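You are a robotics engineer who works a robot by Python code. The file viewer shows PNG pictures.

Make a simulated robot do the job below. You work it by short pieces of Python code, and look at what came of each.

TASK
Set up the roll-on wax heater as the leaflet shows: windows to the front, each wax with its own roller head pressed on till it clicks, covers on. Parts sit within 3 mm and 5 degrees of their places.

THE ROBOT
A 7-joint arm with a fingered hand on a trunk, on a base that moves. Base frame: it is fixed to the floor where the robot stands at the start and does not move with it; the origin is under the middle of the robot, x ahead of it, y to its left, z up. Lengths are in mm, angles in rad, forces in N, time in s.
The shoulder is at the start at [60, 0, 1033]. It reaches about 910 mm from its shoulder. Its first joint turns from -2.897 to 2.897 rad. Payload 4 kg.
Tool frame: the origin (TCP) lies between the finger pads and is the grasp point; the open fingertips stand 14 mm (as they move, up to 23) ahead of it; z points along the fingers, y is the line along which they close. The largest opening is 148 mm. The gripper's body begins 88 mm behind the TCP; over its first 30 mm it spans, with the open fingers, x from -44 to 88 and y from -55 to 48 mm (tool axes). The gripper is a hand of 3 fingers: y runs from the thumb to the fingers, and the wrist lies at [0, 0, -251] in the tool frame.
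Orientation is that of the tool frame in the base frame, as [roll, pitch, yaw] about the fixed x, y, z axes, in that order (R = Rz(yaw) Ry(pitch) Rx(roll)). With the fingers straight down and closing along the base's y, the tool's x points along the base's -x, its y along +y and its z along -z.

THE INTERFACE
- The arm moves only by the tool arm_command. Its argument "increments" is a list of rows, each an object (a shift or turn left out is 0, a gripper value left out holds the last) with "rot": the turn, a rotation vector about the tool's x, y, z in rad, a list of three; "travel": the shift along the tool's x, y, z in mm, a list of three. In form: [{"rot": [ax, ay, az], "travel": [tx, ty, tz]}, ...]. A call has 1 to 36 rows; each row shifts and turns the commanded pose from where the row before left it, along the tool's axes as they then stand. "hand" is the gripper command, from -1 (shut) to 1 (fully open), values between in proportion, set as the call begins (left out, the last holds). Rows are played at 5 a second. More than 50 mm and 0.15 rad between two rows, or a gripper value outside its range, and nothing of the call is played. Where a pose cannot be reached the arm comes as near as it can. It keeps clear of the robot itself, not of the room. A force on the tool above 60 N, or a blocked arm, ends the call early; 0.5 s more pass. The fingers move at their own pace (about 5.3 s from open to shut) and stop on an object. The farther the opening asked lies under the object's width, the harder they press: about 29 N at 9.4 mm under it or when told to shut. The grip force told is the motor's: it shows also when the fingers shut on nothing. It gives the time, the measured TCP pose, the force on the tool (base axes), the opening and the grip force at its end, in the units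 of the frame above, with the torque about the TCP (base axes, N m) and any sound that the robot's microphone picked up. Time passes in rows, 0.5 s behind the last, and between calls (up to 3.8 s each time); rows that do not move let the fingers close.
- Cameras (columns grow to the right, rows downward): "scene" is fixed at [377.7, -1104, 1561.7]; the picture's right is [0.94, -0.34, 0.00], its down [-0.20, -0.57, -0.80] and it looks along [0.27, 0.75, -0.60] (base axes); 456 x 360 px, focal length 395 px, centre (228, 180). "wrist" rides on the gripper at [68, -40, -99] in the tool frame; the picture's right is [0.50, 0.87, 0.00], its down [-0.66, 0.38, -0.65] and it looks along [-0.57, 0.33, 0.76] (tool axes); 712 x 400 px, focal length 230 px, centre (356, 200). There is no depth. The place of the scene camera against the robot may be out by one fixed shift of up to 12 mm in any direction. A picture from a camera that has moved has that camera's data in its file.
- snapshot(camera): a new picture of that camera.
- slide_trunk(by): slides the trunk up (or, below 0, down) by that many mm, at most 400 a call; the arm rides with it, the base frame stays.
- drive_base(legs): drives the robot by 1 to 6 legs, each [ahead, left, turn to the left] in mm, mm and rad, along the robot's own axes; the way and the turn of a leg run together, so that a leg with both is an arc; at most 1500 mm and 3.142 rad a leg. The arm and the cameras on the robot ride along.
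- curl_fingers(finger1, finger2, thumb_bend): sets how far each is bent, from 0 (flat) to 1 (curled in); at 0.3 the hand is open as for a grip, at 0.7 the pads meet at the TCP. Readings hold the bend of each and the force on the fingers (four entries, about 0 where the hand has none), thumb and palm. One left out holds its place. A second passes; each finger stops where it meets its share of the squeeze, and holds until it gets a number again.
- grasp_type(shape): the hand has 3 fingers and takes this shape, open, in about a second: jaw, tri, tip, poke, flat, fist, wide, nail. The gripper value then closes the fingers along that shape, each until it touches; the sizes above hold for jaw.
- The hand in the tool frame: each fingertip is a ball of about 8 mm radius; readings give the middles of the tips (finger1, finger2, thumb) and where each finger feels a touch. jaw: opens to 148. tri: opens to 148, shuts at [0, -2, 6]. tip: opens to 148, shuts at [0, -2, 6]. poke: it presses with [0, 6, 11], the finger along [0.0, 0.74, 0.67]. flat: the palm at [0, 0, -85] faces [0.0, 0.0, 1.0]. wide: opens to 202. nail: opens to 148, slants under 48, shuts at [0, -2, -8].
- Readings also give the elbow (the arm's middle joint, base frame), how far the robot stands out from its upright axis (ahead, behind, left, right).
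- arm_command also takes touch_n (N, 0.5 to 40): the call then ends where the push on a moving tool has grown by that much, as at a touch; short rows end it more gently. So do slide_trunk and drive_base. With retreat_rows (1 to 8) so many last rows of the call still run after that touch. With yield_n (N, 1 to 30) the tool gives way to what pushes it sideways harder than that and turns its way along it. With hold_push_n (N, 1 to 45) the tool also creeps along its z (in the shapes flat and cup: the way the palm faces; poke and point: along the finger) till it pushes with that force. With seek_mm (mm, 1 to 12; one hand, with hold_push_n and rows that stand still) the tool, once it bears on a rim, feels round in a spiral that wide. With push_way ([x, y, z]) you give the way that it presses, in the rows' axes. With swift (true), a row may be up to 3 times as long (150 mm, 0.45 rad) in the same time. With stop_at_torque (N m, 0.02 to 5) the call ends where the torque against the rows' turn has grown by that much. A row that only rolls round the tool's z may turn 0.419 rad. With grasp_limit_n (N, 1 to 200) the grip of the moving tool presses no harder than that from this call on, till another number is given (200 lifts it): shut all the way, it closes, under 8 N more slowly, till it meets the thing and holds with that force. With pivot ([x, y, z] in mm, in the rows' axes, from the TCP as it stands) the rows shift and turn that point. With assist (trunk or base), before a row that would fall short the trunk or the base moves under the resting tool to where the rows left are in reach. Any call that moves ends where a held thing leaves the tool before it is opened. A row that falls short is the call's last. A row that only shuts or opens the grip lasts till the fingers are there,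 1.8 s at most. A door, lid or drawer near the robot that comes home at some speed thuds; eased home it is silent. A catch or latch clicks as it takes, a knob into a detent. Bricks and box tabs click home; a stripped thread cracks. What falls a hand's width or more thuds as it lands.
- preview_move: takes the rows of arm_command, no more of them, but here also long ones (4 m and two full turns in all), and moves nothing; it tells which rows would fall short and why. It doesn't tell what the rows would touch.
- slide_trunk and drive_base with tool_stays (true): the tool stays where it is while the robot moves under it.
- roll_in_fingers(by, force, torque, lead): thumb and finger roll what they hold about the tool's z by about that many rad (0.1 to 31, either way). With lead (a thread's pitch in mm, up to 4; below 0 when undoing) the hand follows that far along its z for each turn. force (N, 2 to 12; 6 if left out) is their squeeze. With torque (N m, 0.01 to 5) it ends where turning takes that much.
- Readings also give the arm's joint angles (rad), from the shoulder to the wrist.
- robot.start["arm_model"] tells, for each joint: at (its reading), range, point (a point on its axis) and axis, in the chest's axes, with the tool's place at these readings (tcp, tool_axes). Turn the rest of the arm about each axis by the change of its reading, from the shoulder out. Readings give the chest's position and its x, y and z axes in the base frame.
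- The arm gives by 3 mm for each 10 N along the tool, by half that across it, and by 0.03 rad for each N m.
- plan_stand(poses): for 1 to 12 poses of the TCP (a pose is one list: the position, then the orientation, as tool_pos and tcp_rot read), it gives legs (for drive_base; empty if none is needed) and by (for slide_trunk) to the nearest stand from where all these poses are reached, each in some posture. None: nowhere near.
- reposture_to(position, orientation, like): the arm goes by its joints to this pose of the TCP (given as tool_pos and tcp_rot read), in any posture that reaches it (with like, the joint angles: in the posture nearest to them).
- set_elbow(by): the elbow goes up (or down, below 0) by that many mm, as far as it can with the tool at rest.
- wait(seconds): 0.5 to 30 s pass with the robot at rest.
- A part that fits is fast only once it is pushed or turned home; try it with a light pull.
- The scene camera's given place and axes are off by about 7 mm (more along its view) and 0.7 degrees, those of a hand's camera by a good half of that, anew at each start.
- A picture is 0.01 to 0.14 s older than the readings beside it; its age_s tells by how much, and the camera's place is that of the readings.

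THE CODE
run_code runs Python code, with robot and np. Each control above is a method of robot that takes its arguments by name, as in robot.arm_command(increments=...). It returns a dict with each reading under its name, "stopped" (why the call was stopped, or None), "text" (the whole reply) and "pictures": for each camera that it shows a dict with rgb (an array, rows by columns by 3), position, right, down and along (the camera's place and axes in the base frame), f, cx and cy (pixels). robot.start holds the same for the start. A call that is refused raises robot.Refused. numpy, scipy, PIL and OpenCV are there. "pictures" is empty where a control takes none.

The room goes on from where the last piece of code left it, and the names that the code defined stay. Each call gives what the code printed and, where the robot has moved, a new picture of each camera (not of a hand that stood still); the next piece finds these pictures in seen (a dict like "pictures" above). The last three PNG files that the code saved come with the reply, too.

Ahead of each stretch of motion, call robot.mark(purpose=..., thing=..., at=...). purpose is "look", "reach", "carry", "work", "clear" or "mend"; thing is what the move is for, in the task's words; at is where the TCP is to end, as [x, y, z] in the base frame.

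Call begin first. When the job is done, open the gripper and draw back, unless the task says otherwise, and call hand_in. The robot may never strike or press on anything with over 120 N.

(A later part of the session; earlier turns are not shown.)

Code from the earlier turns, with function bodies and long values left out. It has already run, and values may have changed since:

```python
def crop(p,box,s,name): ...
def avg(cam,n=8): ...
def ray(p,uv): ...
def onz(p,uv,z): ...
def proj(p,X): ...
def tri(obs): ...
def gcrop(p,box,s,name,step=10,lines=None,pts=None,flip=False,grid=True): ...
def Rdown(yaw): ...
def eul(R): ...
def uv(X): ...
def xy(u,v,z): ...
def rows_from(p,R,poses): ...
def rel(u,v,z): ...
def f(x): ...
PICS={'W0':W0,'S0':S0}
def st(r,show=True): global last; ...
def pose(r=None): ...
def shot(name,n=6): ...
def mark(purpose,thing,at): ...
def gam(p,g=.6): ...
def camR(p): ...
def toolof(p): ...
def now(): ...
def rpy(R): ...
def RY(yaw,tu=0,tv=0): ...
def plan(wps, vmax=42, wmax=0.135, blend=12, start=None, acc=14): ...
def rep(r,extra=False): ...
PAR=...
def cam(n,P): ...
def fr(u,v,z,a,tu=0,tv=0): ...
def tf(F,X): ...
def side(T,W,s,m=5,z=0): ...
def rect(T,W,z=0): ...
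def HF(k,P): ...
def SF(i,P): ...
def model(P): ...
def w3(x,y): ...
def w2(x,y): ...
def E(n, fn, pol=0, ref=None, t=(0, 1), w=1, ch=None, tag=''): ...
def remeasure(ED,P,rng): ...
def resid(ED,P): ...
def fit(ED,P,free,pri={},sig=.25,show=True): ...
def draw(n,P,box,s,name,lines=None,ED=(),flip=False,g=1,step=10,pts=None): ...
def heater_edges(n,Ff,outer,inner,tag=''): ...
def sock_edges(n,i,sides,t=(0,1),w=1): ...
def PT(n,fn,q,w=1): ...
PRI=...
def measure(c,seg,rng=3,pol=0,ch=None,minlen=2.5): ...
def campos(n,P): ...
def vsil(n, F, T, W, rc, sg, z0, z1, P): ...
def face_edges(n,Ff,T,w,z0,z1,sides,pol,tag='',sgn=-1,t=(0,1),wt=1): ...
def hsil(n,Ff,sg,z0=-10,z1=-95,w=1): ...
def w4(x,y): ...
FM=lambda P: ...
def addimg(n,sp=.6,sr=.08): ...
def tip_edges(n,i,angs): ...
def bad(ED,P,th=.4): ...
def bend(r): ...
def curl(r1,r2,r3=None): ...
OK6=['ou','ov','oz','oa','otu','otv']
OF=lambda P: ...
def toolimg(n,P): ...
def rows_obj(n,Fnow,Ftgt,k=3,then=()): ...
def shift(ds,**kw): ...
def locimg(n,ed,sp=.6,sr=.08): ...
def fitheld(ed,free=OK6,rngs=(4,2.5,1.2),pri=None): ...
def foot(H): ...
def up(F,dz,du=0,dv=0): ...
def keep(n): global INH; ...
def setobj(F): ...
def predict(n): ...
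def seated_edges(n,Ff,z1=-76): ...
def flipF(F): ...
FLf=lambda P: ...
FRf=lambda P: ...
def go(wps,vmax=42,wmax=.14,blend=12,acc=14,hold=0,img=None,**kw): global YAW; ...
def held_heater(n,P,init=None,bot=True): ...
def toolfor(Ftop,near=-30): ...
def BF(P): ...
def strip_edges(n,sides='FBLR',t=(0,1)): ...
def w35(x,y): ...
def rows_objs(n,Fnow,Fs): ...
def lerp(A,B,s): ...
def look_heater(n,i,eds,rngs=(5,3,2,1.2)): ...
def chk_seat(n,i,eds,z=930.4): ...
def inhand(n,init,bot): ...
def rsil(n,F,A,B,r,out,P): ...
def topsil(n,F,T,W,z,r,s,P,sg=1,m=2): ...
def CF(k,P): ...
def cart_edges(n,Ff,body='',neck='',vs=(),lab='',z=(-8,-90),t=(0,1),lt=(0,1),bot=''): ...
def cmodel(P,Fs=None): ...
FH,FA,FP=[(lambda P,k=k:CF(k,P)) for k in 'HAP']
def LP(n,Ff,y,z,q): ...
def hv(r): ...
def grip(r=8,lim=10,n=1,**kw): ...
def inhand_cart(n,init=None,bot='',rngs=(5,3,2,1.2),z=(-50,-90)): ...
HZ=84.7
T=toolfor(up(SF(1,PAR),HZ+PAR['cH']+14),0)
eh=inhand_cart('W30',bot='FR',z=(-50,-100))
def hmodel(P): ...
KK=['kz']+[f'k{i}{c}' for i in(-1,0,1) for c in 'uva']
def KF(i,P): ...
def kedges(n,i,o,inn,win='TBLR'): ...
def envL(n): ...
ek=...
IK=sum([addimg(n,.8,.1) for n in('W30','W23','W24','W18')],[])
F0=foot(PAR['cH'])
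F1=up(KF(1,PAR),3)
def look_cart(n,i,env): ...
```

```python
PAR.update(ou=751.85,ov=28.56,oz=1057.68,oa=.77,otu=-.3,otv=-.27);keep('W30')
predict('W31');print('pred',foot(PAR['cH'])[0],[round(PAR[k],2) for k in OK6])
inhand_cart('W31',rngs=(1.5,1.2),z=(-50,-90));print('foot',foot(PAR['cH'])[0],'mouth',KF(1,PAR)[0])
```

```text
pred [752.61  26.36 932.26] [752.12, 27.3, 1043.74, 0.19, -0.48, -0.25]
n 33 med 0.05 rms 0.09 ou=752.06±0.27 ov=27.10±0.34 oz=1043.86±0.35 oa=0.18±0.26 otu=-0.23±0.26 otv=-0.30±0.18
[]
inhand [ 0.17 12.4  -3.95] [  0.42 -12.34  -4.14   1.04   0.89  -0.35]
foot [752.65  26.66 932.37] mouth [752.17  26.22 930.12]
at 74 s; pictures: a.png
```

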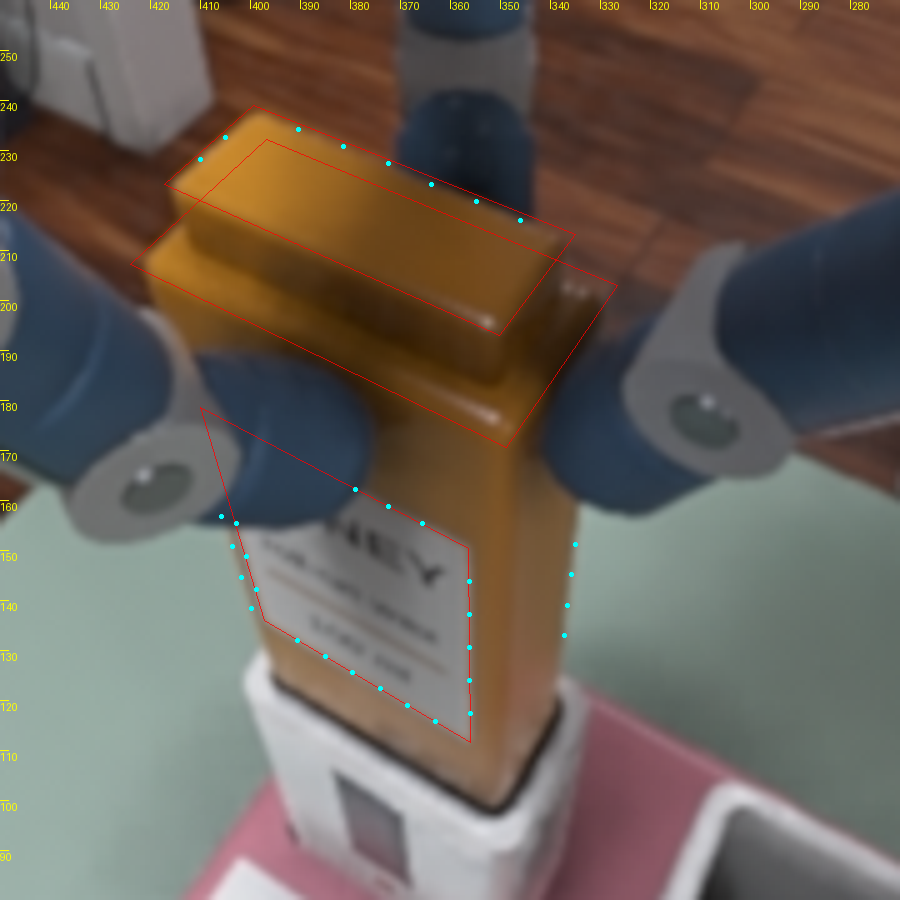

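```python
def insert_cart(n,i,depth=100):
    F0=foot(PAR['cH']);F1=up(KF(i,PAR),0,.2,.1)
    return rep(robot.arm_command(increments=rows_objs(n,F0,[up(F1,-d) for d in [-1,1.5,4]+list(np.linspace(4,depth-10,19)[1:])+list(np.linspace(depth-10,depth,5)[1:])]),touch_n=4),True)
r=insert_cart('W31',1)
shot('W32');locimg('W32',strip_edges('W32','FBL',t=(.4,1)),1,.12);predict('W32');print('pred shoulder',OF(PAR)[0])
draw('W32',PAR,(270,80,450,260),5,'a.png',cmodel(PAR,[OF(PAR)])[:2]+hmodel(PAR),flip=True)
```

```text
t 79.5 uvz [751.65  13.1  945.95] rpy [ 1.37 -0.29  1.36] F [-0.61  0.53 -1.6 ] T [-0.03 -0.01  0.  ] op 24.8 g 10.0 stop stopped in row 24: the force on the tool changed by as much as was asked; the commanded pose now lies on the row's line, as far along as the tool got
    {'touch': [[12.6, 10.1, 5.7], [-12.2, 10.5, 5.0], [0.9, -13.7, 4.8]], "joints allow a turn about the tool's z of": [4.887, -1.745], 'stopped in row 24': "the force on the tool changed by as much as was asked; the commanded pose now lies on the row's line, as far along as the tool got"}
    bend [0.63, 0.64, 0.64] ff [9.3, 8.4, 0.1, 0.0, 7.3, 0.1] tips [[18.5, 10.3, 4.2], [-17.3, 9.5, 5.4], [0.3, -18.6, 4.7]] r [21.17 19.74 18.6 ] q [-0.147, 1.0, -0.106, 1.033, 0.126, 1.107, -1.555] elbow [ 448.46  -11.4  1305.1 ] trunk [-590.0, 0.0]
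n 14 med 0.3 rms 0.33 W32_x=0.27±0.42 W32_y=-0.75±0.55 W32_z=2.11±0.80 W32_a=-0.05±0.11 W32_b=-0.05±0.11 W32_c=0.09±0.10
pred shoulder [751.42  24.68 952.31]
at 80 s; pictures: scene, wrist, a.png
```

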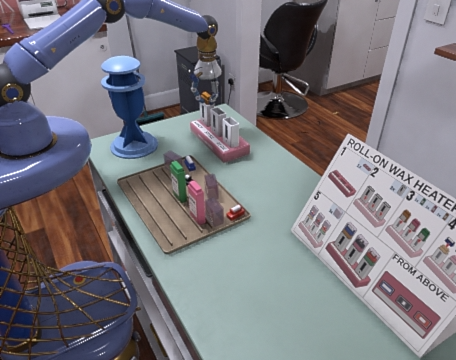

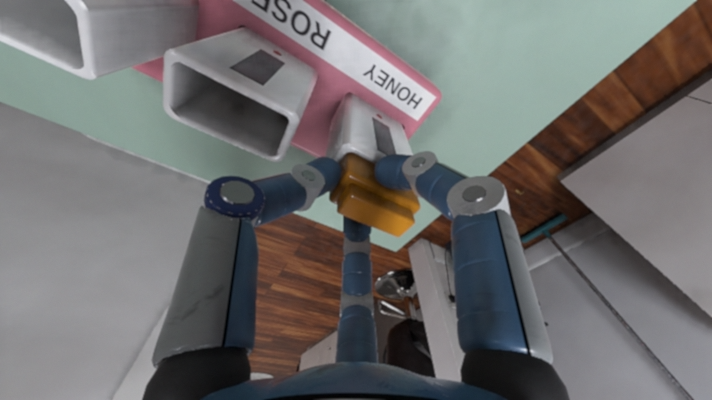

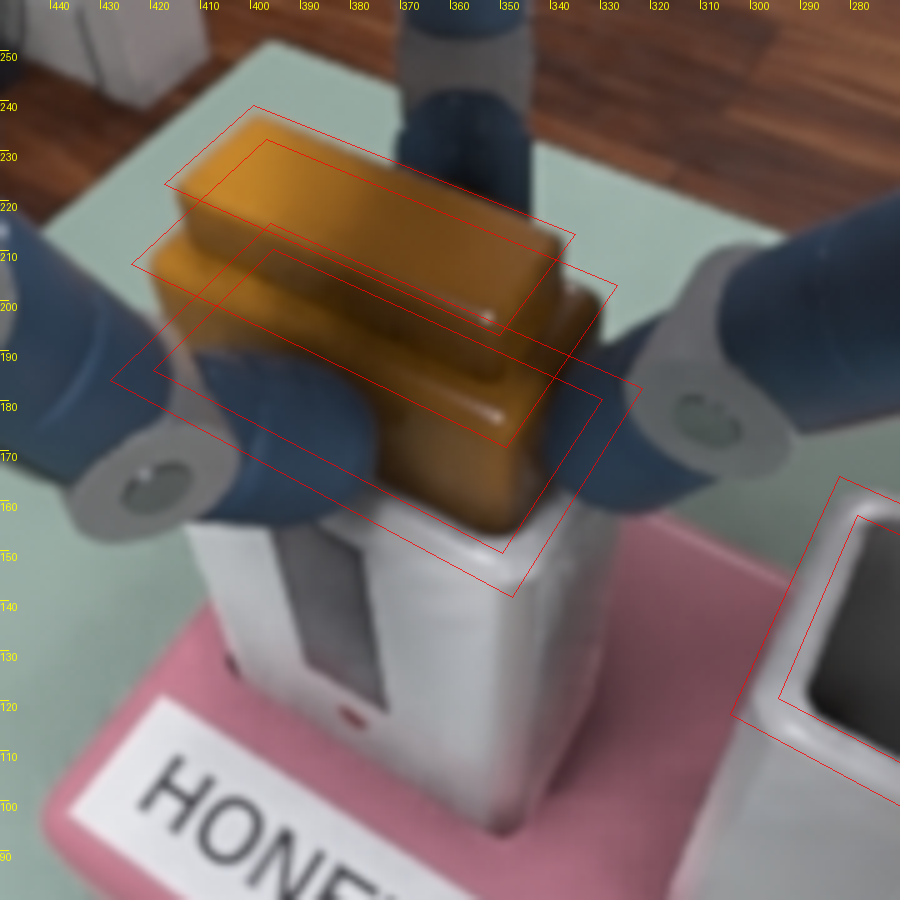

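```python
mark('clear','honey wax cartridge',xy(751,13,990))
r=grip(30,10)
def seat_cart(n,i,env):
    shot(n);ks=addimg(n,1,.12);ed=env(n)
    for rng in(3.5,2,1.2): remeasure(ed,PAR,rng);fit(ed,PAR,ks,PRI,sig=max(.25,rng/5),show=rng<2)
    X=KF(i,PAR)[0];PAR.update(ou=X[0],ov=X[1],oz=948.5,oa=.3,otu=0,otv=0)
    eh=cart_edges(n,OF,neck='BL')+cart_edges(n,OF,vs=(1,-1),z=(-3,-8))
    fitheld(eh,['ou','ov','oz','oa'],pri=dict(ou=(X[0],.6),ov=(X[1],.8)))
    draw(n,PAR,(270,80,450,260),5,'a.png',cmodel(PAR,[OF(PAR)])[:2],eh,flip=True)
seat_cart('W33',1,envL)
```

```text
t 81.0 uvz [751.77  13.23 945.68] rpy [ 1.39 -0.29  1.36] F [-0.02 -0.1  -1.  ] T [-0.03  0.02 -0.04] op 45.2 g 0.0 stop None
    {'mean force': [0.14, -0.13, 0.16], "joints allow a turn about the tool's z of": [4.887, -1.745]}
    bend [0.58, 0.58, 0.58] ff [0.1, 0.0, 0.0, 0.0, 0.1, 0.1] tips [[25.3, 15.2, 6.4], [-25.9, 14.5, 6.2], [0.5, -30.3, 4.9]] r [29.51 29.68 30.3 ] q [-0.147, 1.002, -0.105, 1.031, 0.126, 1.107, -1.555] elbow [ 446.48  -11.1  1305.3 ] trunk [-590.0, 0.0]
n 79 med 0.17 rms 0.28 W33_x=0.96±0.18 W33_y=1.35±0.22 W33_z=-0.88±0.12 W33_a=-0.20±0.07 W33_b=-0.13±0.07 W33_c=-0.12±0.06
n 10 med 0.09 rms 0.06 ou=751.84±0.27 ov=26.31±0.22 oz=948.65±0.28 oa=-0.25±0.59
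[]
at 81 s; pictures: scene, wrist, a.png
```

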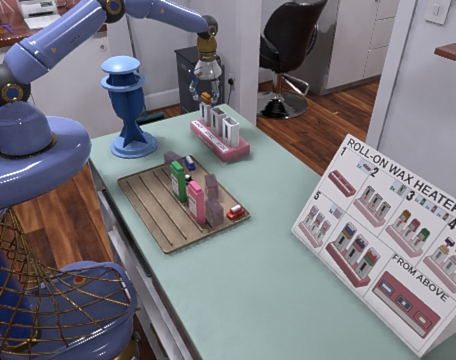

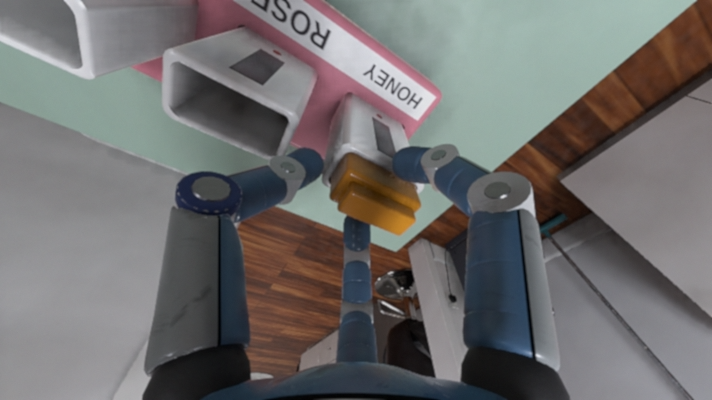

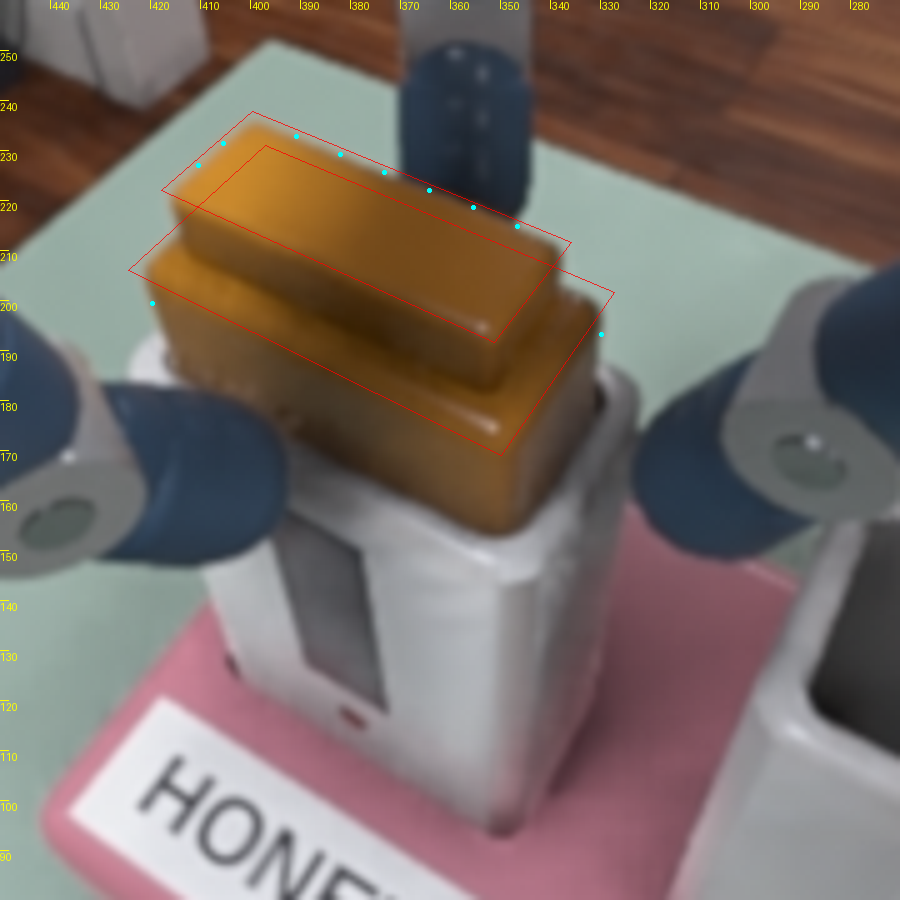

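```python
mark('reach','rose wax cartridge',xy(495.1,-401.8,915))
r=go([(751.8,13,995,1.4),(700,-60,1005,1.4),(495.1,-401.8,985,1.5),(495.1,-401.8,948,1.5)],blend=10)
n='W34';shot(n)
e34=cart_edges(n,FP,vs=(1,-1),lab='TBLR',z=(-8,-85),neck='BL');locimg(n,e34,.8,.1)
draw(n,PAR,(100,0,612,330),2.8,'a.png',cmodel(PAR)[3:],e34,flip=True,step=20)
```

```text
t 84.8 uvz [ 495.67 -402.33  948.08] rpy [-0.02  0.44  1.31] F [ 0.39 -0.08  0.5 ] T [-0.   -0.01  0.02] op 45.3 g 0.1 stop None
    {"joints allow a turn about the tool's z of": [6.109, -1.396]}
    bend [0.58, 0.58, 0.58] ff [0.0, 0.1, 0.1, 0.0, 0.1, 0.1] tips [[25.3, 15.2, 6.4], [-25.9, 14.5, 6.2], [0.5, -30.3, 4.9]] r [29.51 29.68 30.3 ] q [0.651, 0.674, -0.183, 1.669, 0.152, 0.819, -2.489] elbow [ 331.67 -201.9  1398.5 ] trunk [-590.0, 0.0]
n 34 med 0.07 rms 0.15 W34_x=0.36±0.32 W34_y=1.36±0.31 W34_z=-0.65±0.32 W34_a=0.06±0.09 W34_b=0.02±0.08 W34_c=0.01±0.09
at 85 s; pictures: scene, wrist, a.png
```

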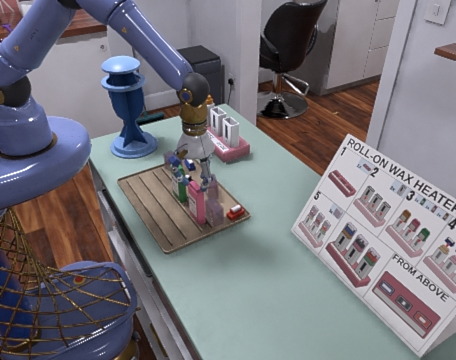

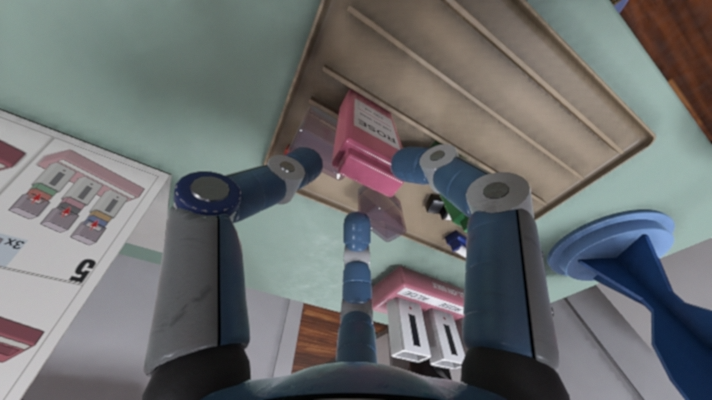

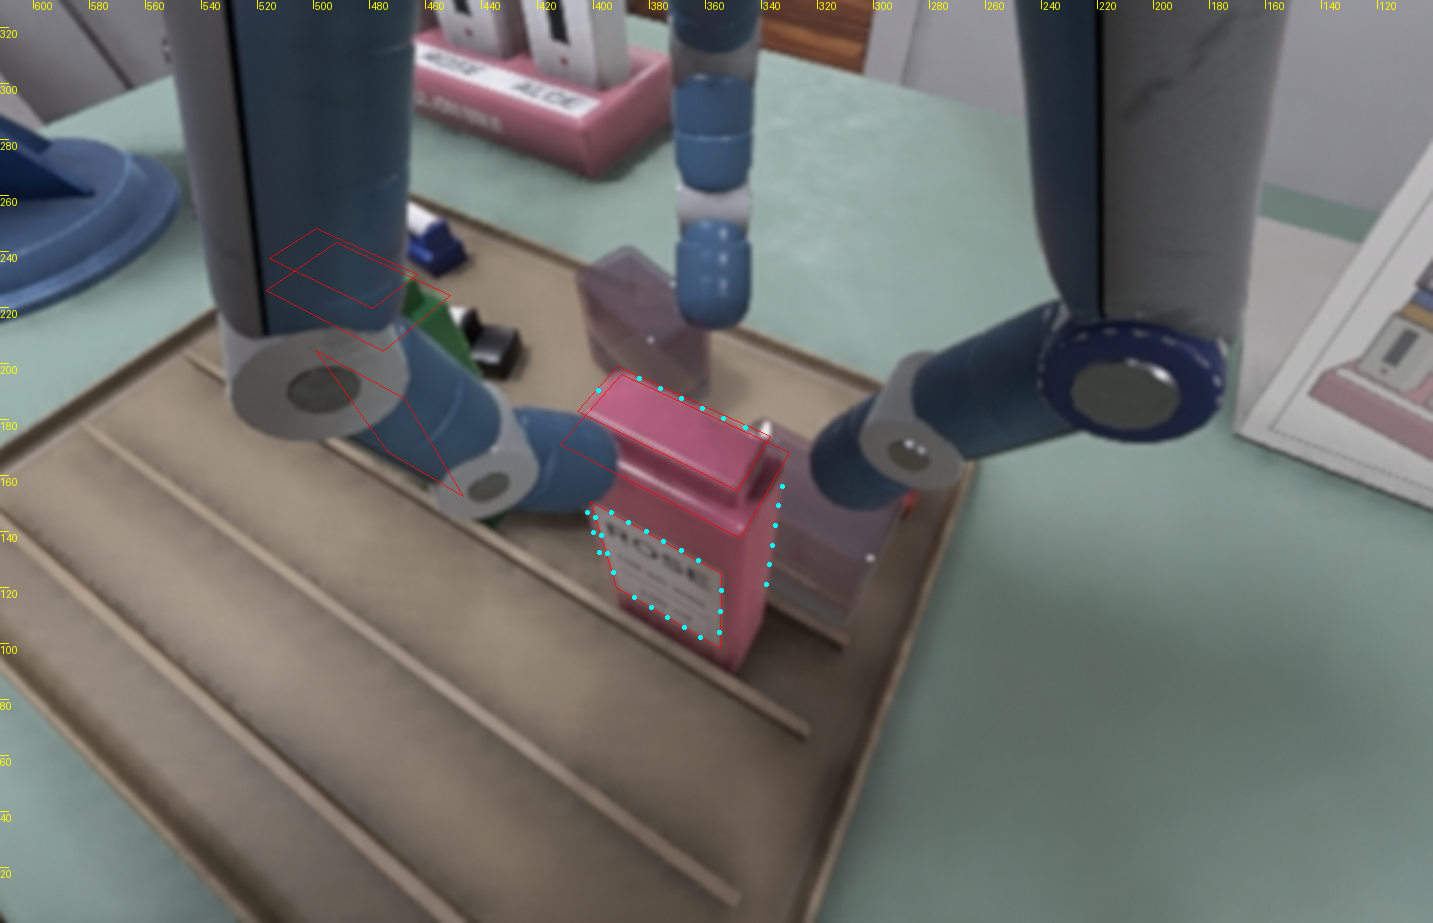

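```python
r=go([(495.1,-401.8,915,1.45)],vmax=14,acc=8,img='W34')
r=grip(8,10)
inhand_cart('W35',[0,12,-3])
T=toolfor(up(KF(0,PAR),PAR['cH']+12),0);print(T)
assert min(r['finger forces'][i] for i in(0,1,4))>3 and abs(T[4])<3 and abs(T[5])<3
mark('carry','rose wax cartridge',xy(T[0],T[1],946))
r=go([(495.1,-401.8,1000,1.45),(650,-220,1075,1.4),T+[0,-3,22,0,0,0],T],vmax=38,acc=9,blend=12)
n='W36';shot(n);addimg(n)
draw(n,PAR,(200,0,520,200),4,'b.png',hmodel(PAR),flip=True)
```

```text
t 86.0 uvz [ 495.86 -403.3   916.27] rpy [-0.2  -0.01  1.35] F [ 0.22 -0.96  0.2 ] T [ 0.02 -0.    0.02] op 45.3 g 0.1 stop None
    {"joints allow a turn about the tool's z of": [6.109, -1.396]}
    bend [0.58, 0.58, 0.58] ff [0.0, 0.1, 0.1, 0.0, 0.0, 0.0] tips [[25.3, 15.2, 6.4], [-25.9, 14.5, 6.2], [0.5, -30.3, 4.9]] r [29.51 29.68 30.3 ] q [0.67, 0.731, -0.164, 1.681, 0.161, 0.74, -2.501] elbow [ 340.28 -215.96 1380.5 ] trunk [-590.0, 0.0]
t 87.6 uvz [ 495.78 -403.34  916.05] rpy [-0.23 -0.01  1.34] F [ 0.12 -0.43  0.2 ] T [ 0.04 -0.03  0.05] op 26.0 g 10.4 stop None
    {'mean force': [-0.06, 0.06, 0.17], 'touch': [[12.7, 10.9, 5.7], [-11.2, 8.6, 5.1], [0.1, -11.8, 5.2]], "joints allow a turn about the tool's z of": [6.109, -1.396]}
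    bend [0.63, 0.64, 0.63] ff [7.3, 7.5, 0.0, 0.0, 7.0, 0.0] tips [[17.6, 10.0, 5.1], [-17.6, 8.4, 4.4], [-0.4, -18.1, 5.5]] r [20.24 19.5  18.1 ] q [0.67, 0.731, -0.164, 1.682, 0.161, 0.738, -2.501] elbow [ 340.28 -215.96 1380.5 ] trunk [-590.0, 0.0]
n 31 med 0.05 rms 0.14 ou=494.81±0.28 ov=-390.36±0.34 oz=918.31±0.38 oa=0.94±0.26 otu=-0.57±0.26 otv=-0.26±0.18
[]
inhand [ 0.66 12.98 -2.31] [  0.75 -12.96  -2.39   0.4    0.34   0.24]
[ 752.82  -71.34 1051.22    1.58    0.34    0.24]
t 91.7 uvz [ 751.05  -67.68 1051.48] rpy [0.69 0.11 1.79] F [-0.9   0.08 -0.8 ] T [-0.01  0.    0.  ] op 24.9 g 9.8 stop None
    {'touch': [[12.3, 10.0, 5.5], [-10.6, 9.8, 6.2], [0.3, -12.0, 5.3]], "joints allow a turn about the tool's z of": [5.061, -1.571]}
    bend [0.63, 0.64, 0.64] ff [8.8, 9.1, 0.1, 0.1, 6.1, 0.0] tips [[19.2, 11.0, 4.3], [-16.0, 9.7, 6.3], [0.2, -17.2, 4.4]] r [22.13 18.71 17.2 ] q [-0.002, 0.878, -0.08, 0.929, 0.075, 1.339, -1.665] elbow [ 428.54  -56.98 1340.  ] trunk [-590.0, 0.0]
at 92 s; pictures: scene, wrist, a.png, b.png
```

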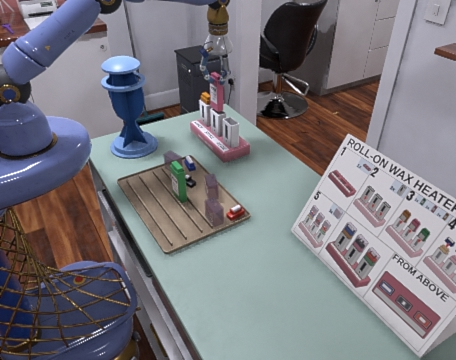

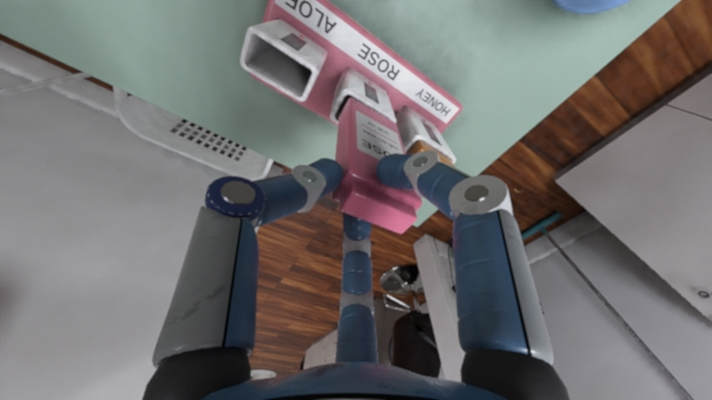

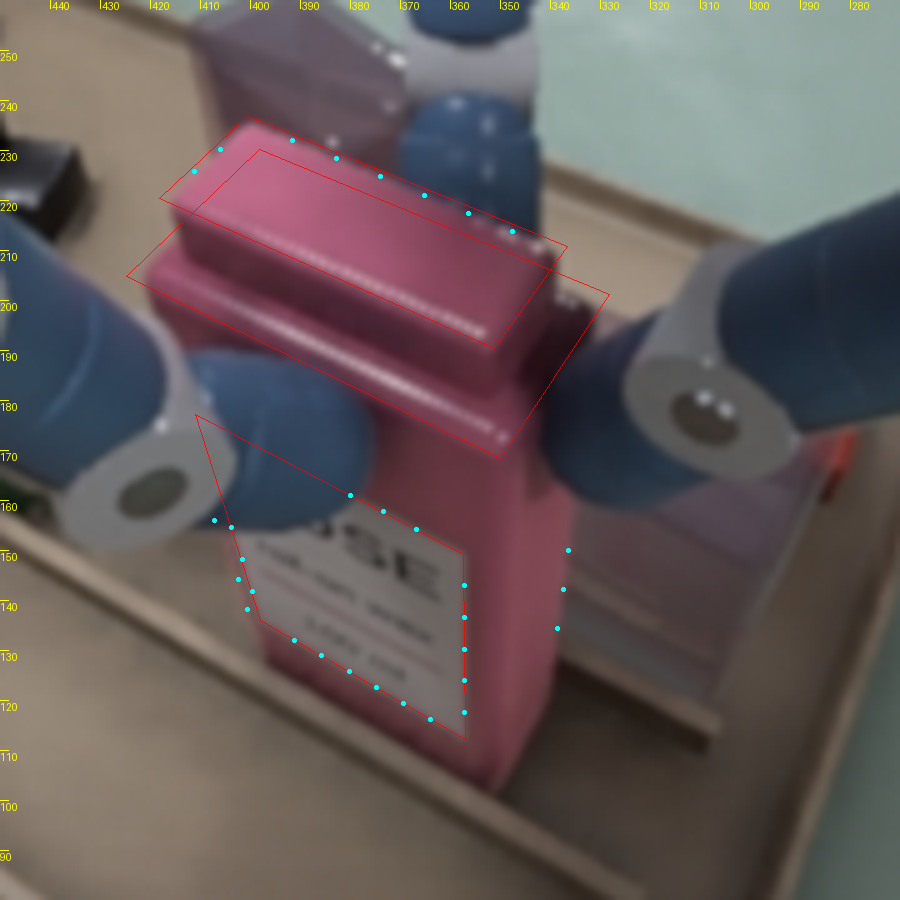

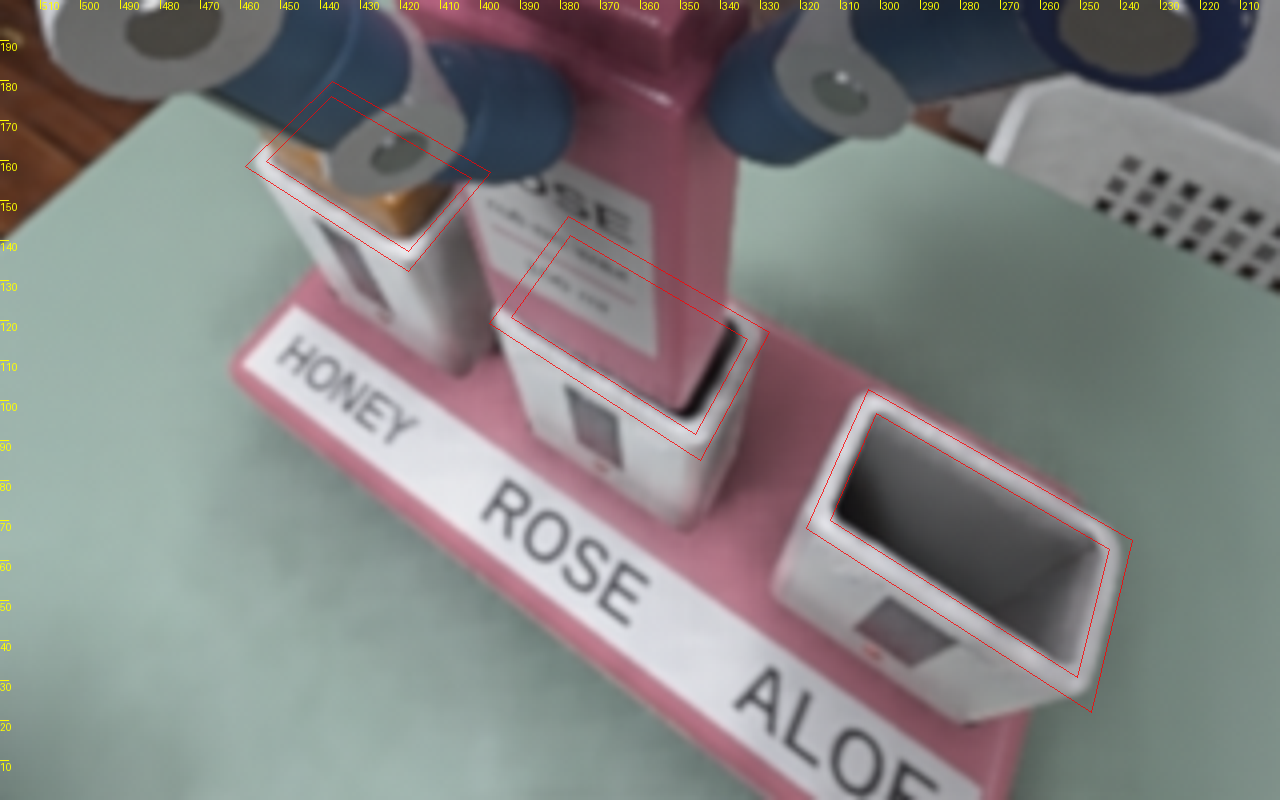

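```python
def envM(n): return strip_edges(n,'FBL',t=(.15,1))+kedges(n,0,'','R')+kedges(n,-1,'BLR','FBLR')+kedges(n,1,'','')
def loc(n,env,extra=[]):
    if n not in PICS: shot(n)
    ks=addimg(n,1,.12);ed=env(n)
    for rng in(3.5,2,1.2): remeasure(ed,PAR,rng);fit(ed,PAR,ks+extra,PRI,sig=max(.25,rng/5),show=rng<2)
    bad(ed,PAR,.5);return ed
loc('W36',envM,['k-1u','k-1v','k-1a'])
inhand_cart('W36',rngs=(3,2,1.2),z=(-50,-90))
F0=foot(PAR['cH']);F1=up(KF(0,PAR),3);print(F0[0],F1[0])
r=rep(robot.arm_command(increments=rows_objs('W36',F0,[lerp(F0,F1,.55),F1])),True)
def look_cart(n,i,env):
    loc(n,env);predict(n);print('pred',foot(PAR['cH'])[0]);inhand_cart(n,rngs=(2,1.2),z=(-50,-90))
    print('foot',foot(PAR['cH'])[0],'mouth',KF(i,PAR)[0],PAR[f'k{i}a'])
    draw(n,PAR,(320,70,420,150),7,'b.png',flip=True)
look_cart('W37',0,envM)
```

```text
n 66 med 0.13 rms 0.26 W36_x=-0.71±0.40 W36_y=-0.58±0.37 W36_z=-1.26±0.37 W36_a=-0.04±0.08 W36_b=-0.10±0.08 W36_c=0.08±0.07 k-1u=751.97±0.17 k-1v=-143.05±0.19 k-1a=-0.16±0.29
[('W36', 'stripF', -0.76)]
n 33 med 0.04 rms 0.15 ou=749.07±0.27 ov=-54.66±0.35 oz=1052.31±0.37 oa=2.04±0.26 otu=-1.07±0.27 otv=0.34±0.18
[]
inhand [ 0.92 13.63 -1.85] [  0.9  -13.57  -2.25  -0.16   1.7   -0.38]
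[748.42 -56.74 940.83] [751.81 -58.39 933.12]
t 92.3 uvz [ 752.81  -73.51 1043.91] rpy [ 1.3  -0.31  0.97] F [-0.67  0.24 -0.9 ] T [-0.01 -0.02 -0.01] op 24.9 g 10.0 stop None
    {'touch': [[12.8, 11.0, 5.1], [-10.9, 9.8, 5.5], [0.8, -12.3, 5.5]], "joints allow a turn about the tool's z of": [5.061, -1.571]}
    bend [0.63, 0.64, 0.64] ff [8.8, 9.2, 0.0, 0.0, 6.0, 0.0] tips [[19.2, 11.0, 4.3], [-16.0, 9.7, 6.3], [0.2, -17.2, 4.4]] r [22.13 18.71 17.2 ] q [0.012, 0.888, -0.077, 0.929, 0.086, 1.321, -1.665] elbow [ 427.88  -55.21 1336.2 ] trunk [-590.0, 0.0]
n 65 med 0.12 rms 0.22 W37_x=0.51±0.34 W37_y=0.42±0.35 W37_z=-0.61±0.27 W37_a=0.01±0.08 W37_b=-0.13±0.08 W37_c=0.06±0.05
[('W37', 'stripF', -0.62)]
pred [752.5  -60.23 934.13]
n 33 med 0.04 rms 0.06 ou=752.38±0.27 ov=-59.37±0.35 oz=1045.50±0.36 oa=1.16±0.25 otu=-0.52±0.27 otv=-0.06±0.18
[]
inhand [ 0.87 13.7  -1.73] [  0.85 -13.64  -2.16  -0.13   1.82  -0.42]
foot [752.49 -60.37 934.01] mouth [751.81 -58.39 930.12] 1.1749240498496658
at 92 s; pictures: scene, wrist, a.png, b.png
```

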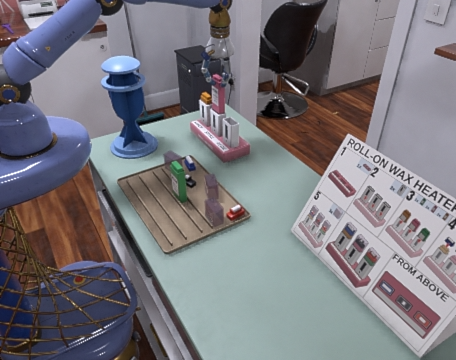

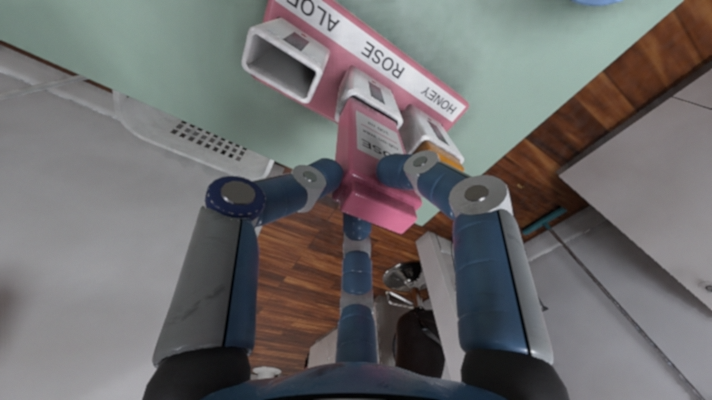

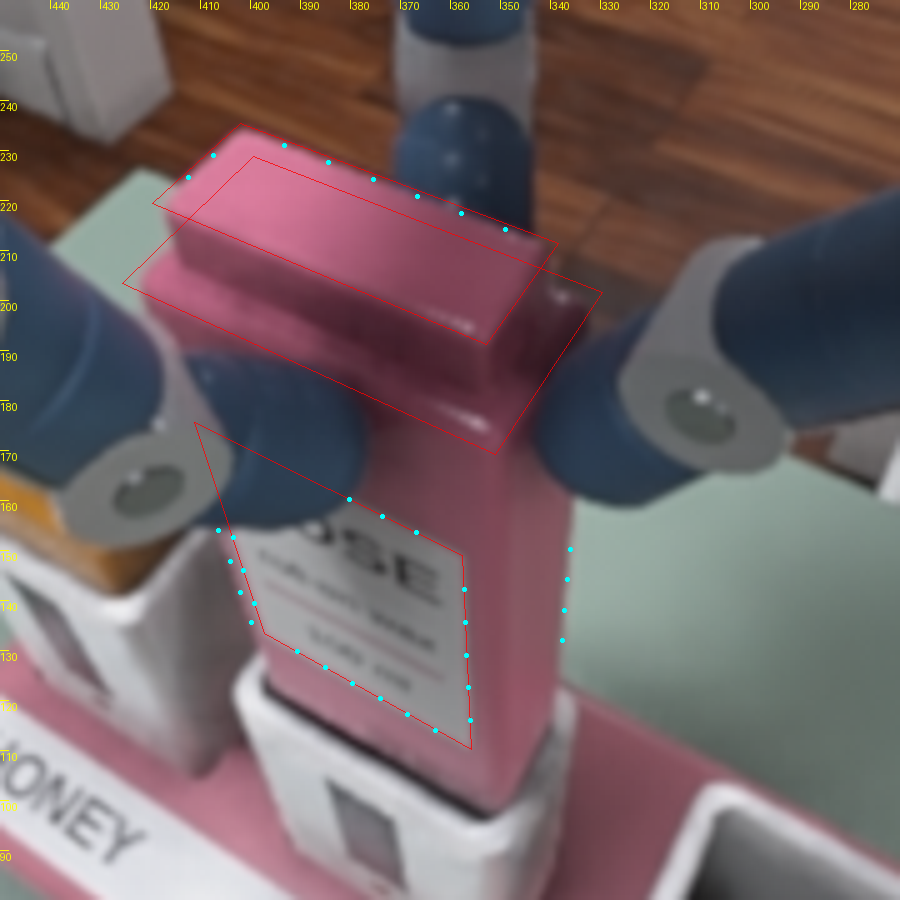

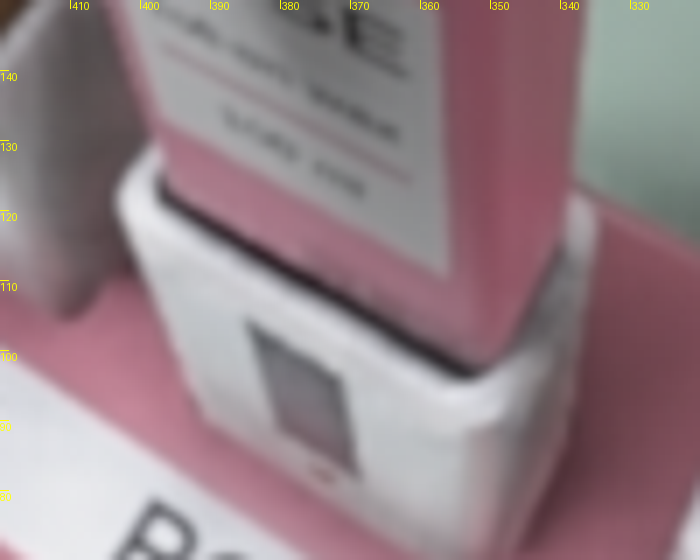

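```python
F0=foot(PAR['cH']);F1=up(KF(0,PAR),2,.3,.4)
r=rep(robot.arm_command(increments=rows_objs('W37',F0,[F1])),True)
look_cart('W38',0,envM)
e=foot(PAR['cH'])[0]-F1[0];print(e)
if abs(e[0])<.9 and abs(e[1])<1.1:
    r=insert_cart('W38',0,97)
```

```text
t 92.8 uvz [ 751.56  -71.32 1041.01] rpy [ 1.93 -0.16  0.96] F [ 0.31  0.04 -1.7 ] T [-0.02  0.01 -0.01] op 24.9 g 10.1 stop None
    {'touch': [[13.2, 11.8, 5.1], [-11.0, 9.7, 5.4], [-0.2, -12.2, 5.2]], "joints allow a turn about the tool's z of": [5.061, -1.571]}
    bend [0.63, 0.64, 0.64] ff [8.7, 9.0, 0.0, 0.1, 6.0, 0.0] tips [[19.2, 11.0, 4.3], [-16.0, 9.7, 6.3], [0.2, -17.2, 4.4]] r [22.13 18.71 17.2 ] q [0.017, 0.888, -0.072, 0.934, 0.093, 1.319, -1.669] elbow [ 429.15  -59.54 1335.3 ] trunk [-590.0, 0.0]
n 70 med 0.15 rms 0.24 W38_x=0.75±0.34 W38_y=-0.39±0.33 W38_z=0.77±0.25 W38_a=-0.05±0.07 W38_b=-0.16±0.08 W38_c=0.07±0.05
[('W38', 'stripF', -0.67)]
pred [751.28 -57.97 932.62]
n 32 med 0.02 rms 0.05 ou=751.42±0.27 ov=-58.07±0.35 oz=1044.10±0.36 oa=1.18±0.26 otu=0.04±0.27 otv=0.06±0.18
[]
inhand [ 0.85 13.72 -1.72] [  0.83 -13.66  -2.15  -0.14   1.84  -0.42]
foot [751.3  -58.   932.61] mouth [751.81 -58.39 930.12] 1.1749240498496658
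[-0.81 -0.01  0.49]
t 98.6 uvz [753.23 -72.98 946.65] rpy [ 1.96 -0.17  0.91] F [-0.51 -0.51  2.6 ] T [-0.   -0.01 -0.01] op 25.0 g 10.0 stop stopped in row 25: the force on the tool changed by as much as was asked; the commanded pose now lies on the row's line, as far along as the tool got
    {'touch': [[13.0, 10.1, 5.3], [-11.0, 10.2, 6.5], [-0.2, -12.0, 5.5]], "joints allow a turn about the tool's z of": [5.061, -1.571], 'stopped in row 25': "the force on the tool changed by as much as was asked; the commanded pose now lies on the row's line, as far along as the tool got"}
    bend [0.63, 0.64, 0.64] ff [9.4, 9.6, 0.0, 0.1, 5.5, 0.1] tips [[18.3, 11.1, 5.6], [-16.0, 9.7, 6.3], [0.2, -17.2, 4.4]] r [21.4  18.71 17.2 ] q [0.005, 0.995, -0.089, 1.038, 0.122, 1.112, -1.691] elbow [ 447.88  -56.66 1305.8 ] trunk [-590.0, 0.0]
at 99 s; pictures: scene, wrist, a.png, b.png
```

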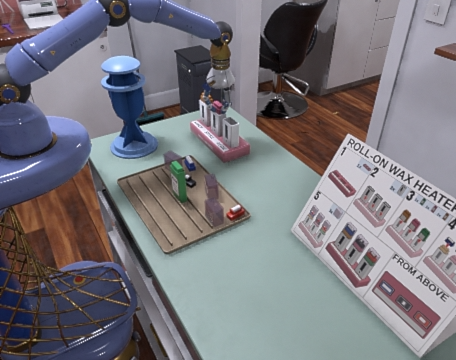

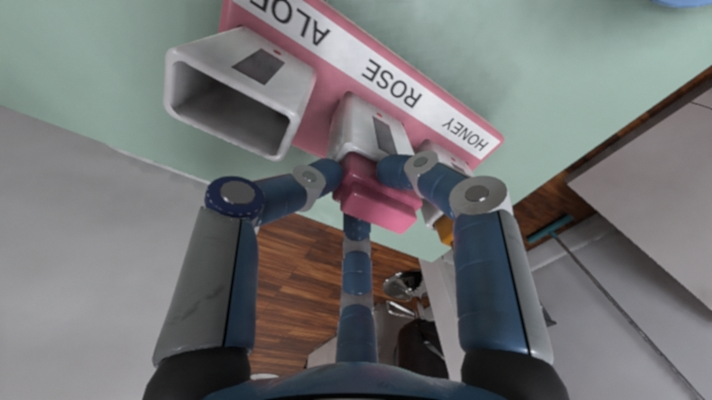

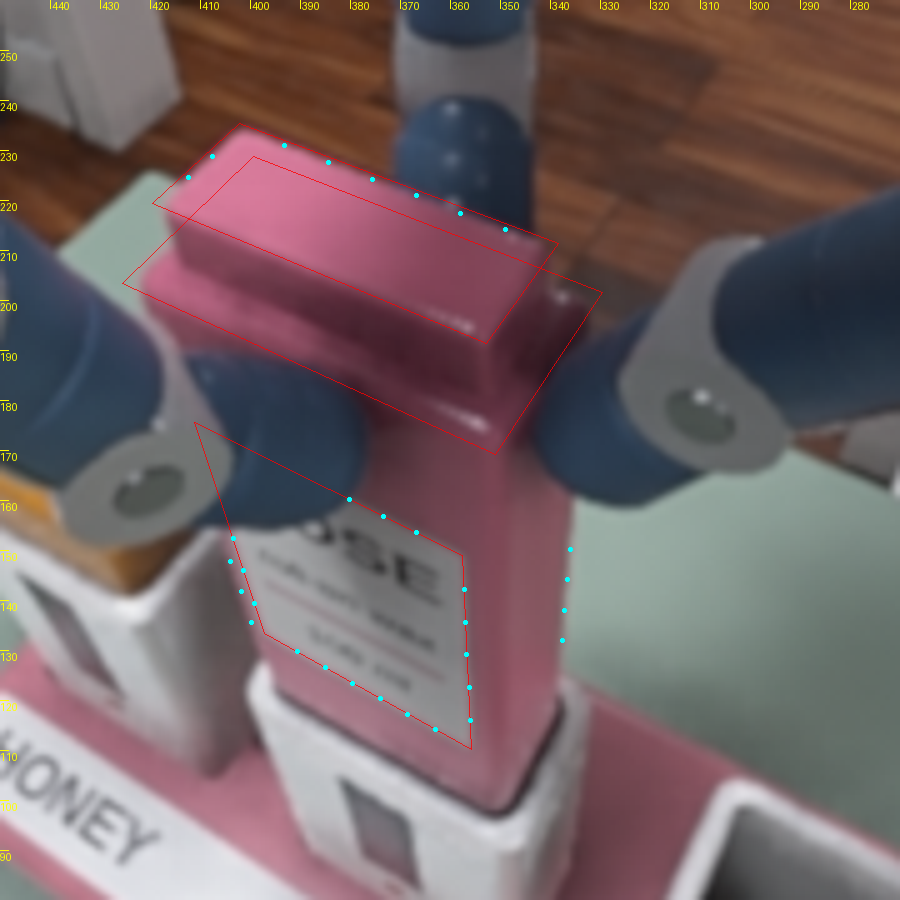

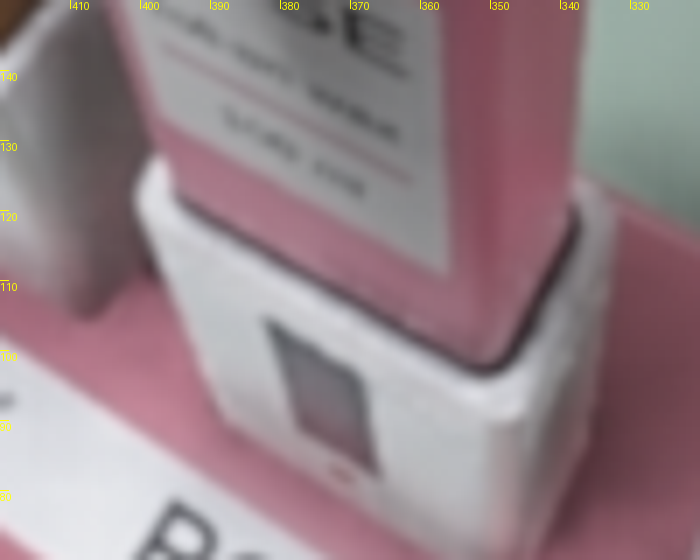

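```python
mark('clear','rose wax cartridge',xy(752,-73,990))
r=grip(30,10)
seat_cart('W39',0,envM)
mark('reach','aloe wax cartridge',xy(492.4,-292.2,915))
r=go([(752.8,-73,995,1.2),(492.4,-292.2,990,1.5),(492.4,-292.2,948,1.5)],blend=10)
n='W40';shot(n)
e40=cart_edges(n,FA,vs=(1,-1),lab='TBLR',z=(-8,-85),neck='BL');locimg(n,e40,.8,.1)
r=go([(492.3,-291.8,914.7,1.55)],vmax=14,acc=8,img=n)
r=grip(8,10)
inhand_cart('W41',[0,12,-3])
T=toolfor(up(KF(-1,PAR),PAR['cH']+11),0);print(T)
assert min(r['finger forces'][i] for i in(0,1,4))>3 and abs(T[4])<3 and abs(T[5])<3
mark('carry','aloe wax cartridge',xy(T[0],T[1],946))
r=go([(492.3,-292,980,1.5),(650,-215,1070,1.4),T+[0,-3,22,0,0,0],T],vmax=38,acc=9,blend=12)
n='W42';shot(n);addimg(n)
draw(n,PAR,(200,0,520,200),4,'b.png',hmodel(PAR),flip=True)
```

```text
t 99.9 uvz [753.36 -72.78 946.16] rpy [ 1.98 -0.17  0.91] F [ 0.02 -0.41 -0.1 ] T [ 0.02 -0.01  0.03] op 44.5 g 0.1 stop None
    {'mean force': [0.06, -0.29, 0.7], "joints allow a turn about the tool's z of": [5.061, -1.571]}
    bend [0.58, 0.58, 0.58] ff [0.0, 0.1, 0.1, 0.0, 0.0, 0.1] tips [[26.6, 14.9, 5.8], [-25.8, 15.5, 6.0], [0.1, -29.8, 5.7]] r [30.49 30.1  29.8 ] q [0.005, 0.997, -0.089, 1.038, 0.122, 1.11, -1.691] elbow [ 447.88  -56.66 1305.8 ] trunk [-590.0, 0.0]
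n 71 med 0.17 rms 0.25 W39_x=0.47±0.19 W39_y=1.44±0.19 W39_z=-0.61±0.12 W39_a=-0.09±0.05 W39_b=-0.10±0.07 W39_c=0.25±0.06
n 10 med 0.03 rms 0.04 ou=752.12±0.26 ov=-57.89±0.23 oz=948.86±0.28 oa=0.68±0.58
[]
t 102.9 uvz [ 492.63 -291.59  946.61] rpy [-0.01 -0.1   1.4 ] F [ 0.06  0.29 -0.5 ] T [ 0.03 -0.03  0.01] op 44.6 g 0.0 stop None
    {"joints allow a turn about the tool's z of": [6.109, -1.745]}
    bend [0.58, 0.58, 0.58] ff [0.0, 0.0, 0.1, 0.0, 0.0, 0.0] tips [[26.6, 14.9, 5.8], [-25.8, 15.5, 6.0], [0.1, -29.8, 5.7]] r [30.49 30.1  29.8 ] q [0.485, 0.506, -0.148, 1.983, 0.12, 0.658, -2.302] elbow [ 314.2  -148.44 1434.9 ] trunk [-590.0, 0.0]
n 34 med 0.07 rms 0.1 W40_x=-0.33±0.32 W40_y=0.13±0.31 W40_z=1.02±0.31 W40_a=-0.00±0.09 W40_b=0.03±0.08 W40_c=0.04±0.09
t 104.2 uvz [ 490.97 -291.76  914.52] rpy [-0.07 -0.15  1.51] F [ 0.61  1.51 -0.5 ] T [-0.04  0.02 -0.02] op 44.6 g 0.1 stop None
    {"joints allow a turn about the tool's z of": [6.109, -1.745]}
    bend [0.58, 0.58, 0.58] ff [0.0, 0.1, 0.1, 0.0, 0.1, 0.0] tips [[26.6, 14.9, 5.8], [-25.8, 15.5, 6.0], [0.1, -29.8, 5.7]] r [30.49 30.1  29.8 ] q [0.503, 0.578, -0.129, 1.993, 0.133, 0.574, -2.313] elbow [ 331.76 -160.62 1414.4 ] trunk [-590.0, 0.0]
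t 105.8 uvz [ 492.36 -291.11  914.69] rpy [ 0.03 -0.15  1.54] F [ 0.06 -0.73 -0.1 ] T [-0.03 -0.    0.01] op 26.9 g 7.1 stop None
    {'mean force': [0.16, -0.02, 0.08], 'touch': [[12.7, 9.8, 5.5], [-10.8, 8.3, 6.3], [0.7, -14.2, 4.7]], "joints allow a turn about the tool's z of": [6.109, -1.745]}
    bend [0.63, 0.64, 0.63] ff [5.6, 5.9, 0.0, 0.1, 5.2, 0.0] tips [[17.4, 9.7, 4.6], [-17.2, 8.9, 4.5], [-0.3, -20.5, 4.7]] r [19.92 19.37 20.5 ] q [0.503, 0.579, -0.129, 1.993, 0.133, 0.574, -2.314] elbow [ 333.29 -160.62 1419.8 ] trunk [-590.0, 0.0]
n 31 med 0.06 rms 0.1 ou=491.68±0.27 ov=-279.32±0.34 oz=918.39±0.37 oa=2.04±0.27 otu=-0.45±0.26 otv=-0.83±0.18
[]
inhand [ 0.35 11.81 -3.69] [  0.21 -11.78  -3.79  -0.51   0.5    0.66]
[ 752.14 -154.83 1048.82   -0.66    0.51    0.66]
t 109.2 uvz [ 751.47 -154.86 1048.05] rpy [ 0.43  0.62 -0.35] F [ 0.49 -0.1  -2.3 ] T [0.   0.   0.01] op 26.8 g 10.2 stop None
    {'touch': [[12.0, 10.0, 4.4], [-12.8, 10.4, 5.9], [0.1, -12.9, 5.0]], "joints allow a turn about the tool's z of": [5.061, -1.396]}
    bend [0.63, 0.64, 0.63] ff [8.2, 8.2, 0.0, 0.1, 7.4, 0.1] tips [[18.3, 10.6, 5.8], [-17.1, 9.0, 6.4], [0.9, -18.8, 5.1]] r [21.15 19.32 18.82] q [0.131, 0.941, -0.103, 0.822, 0.091, 1.393, -1.77] elbow [ 435.49  -93.65 1324.4 ] trunk [-590.0, 0.0]
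at 109 s; pictures: scene, wrist, a.png, b.png
```

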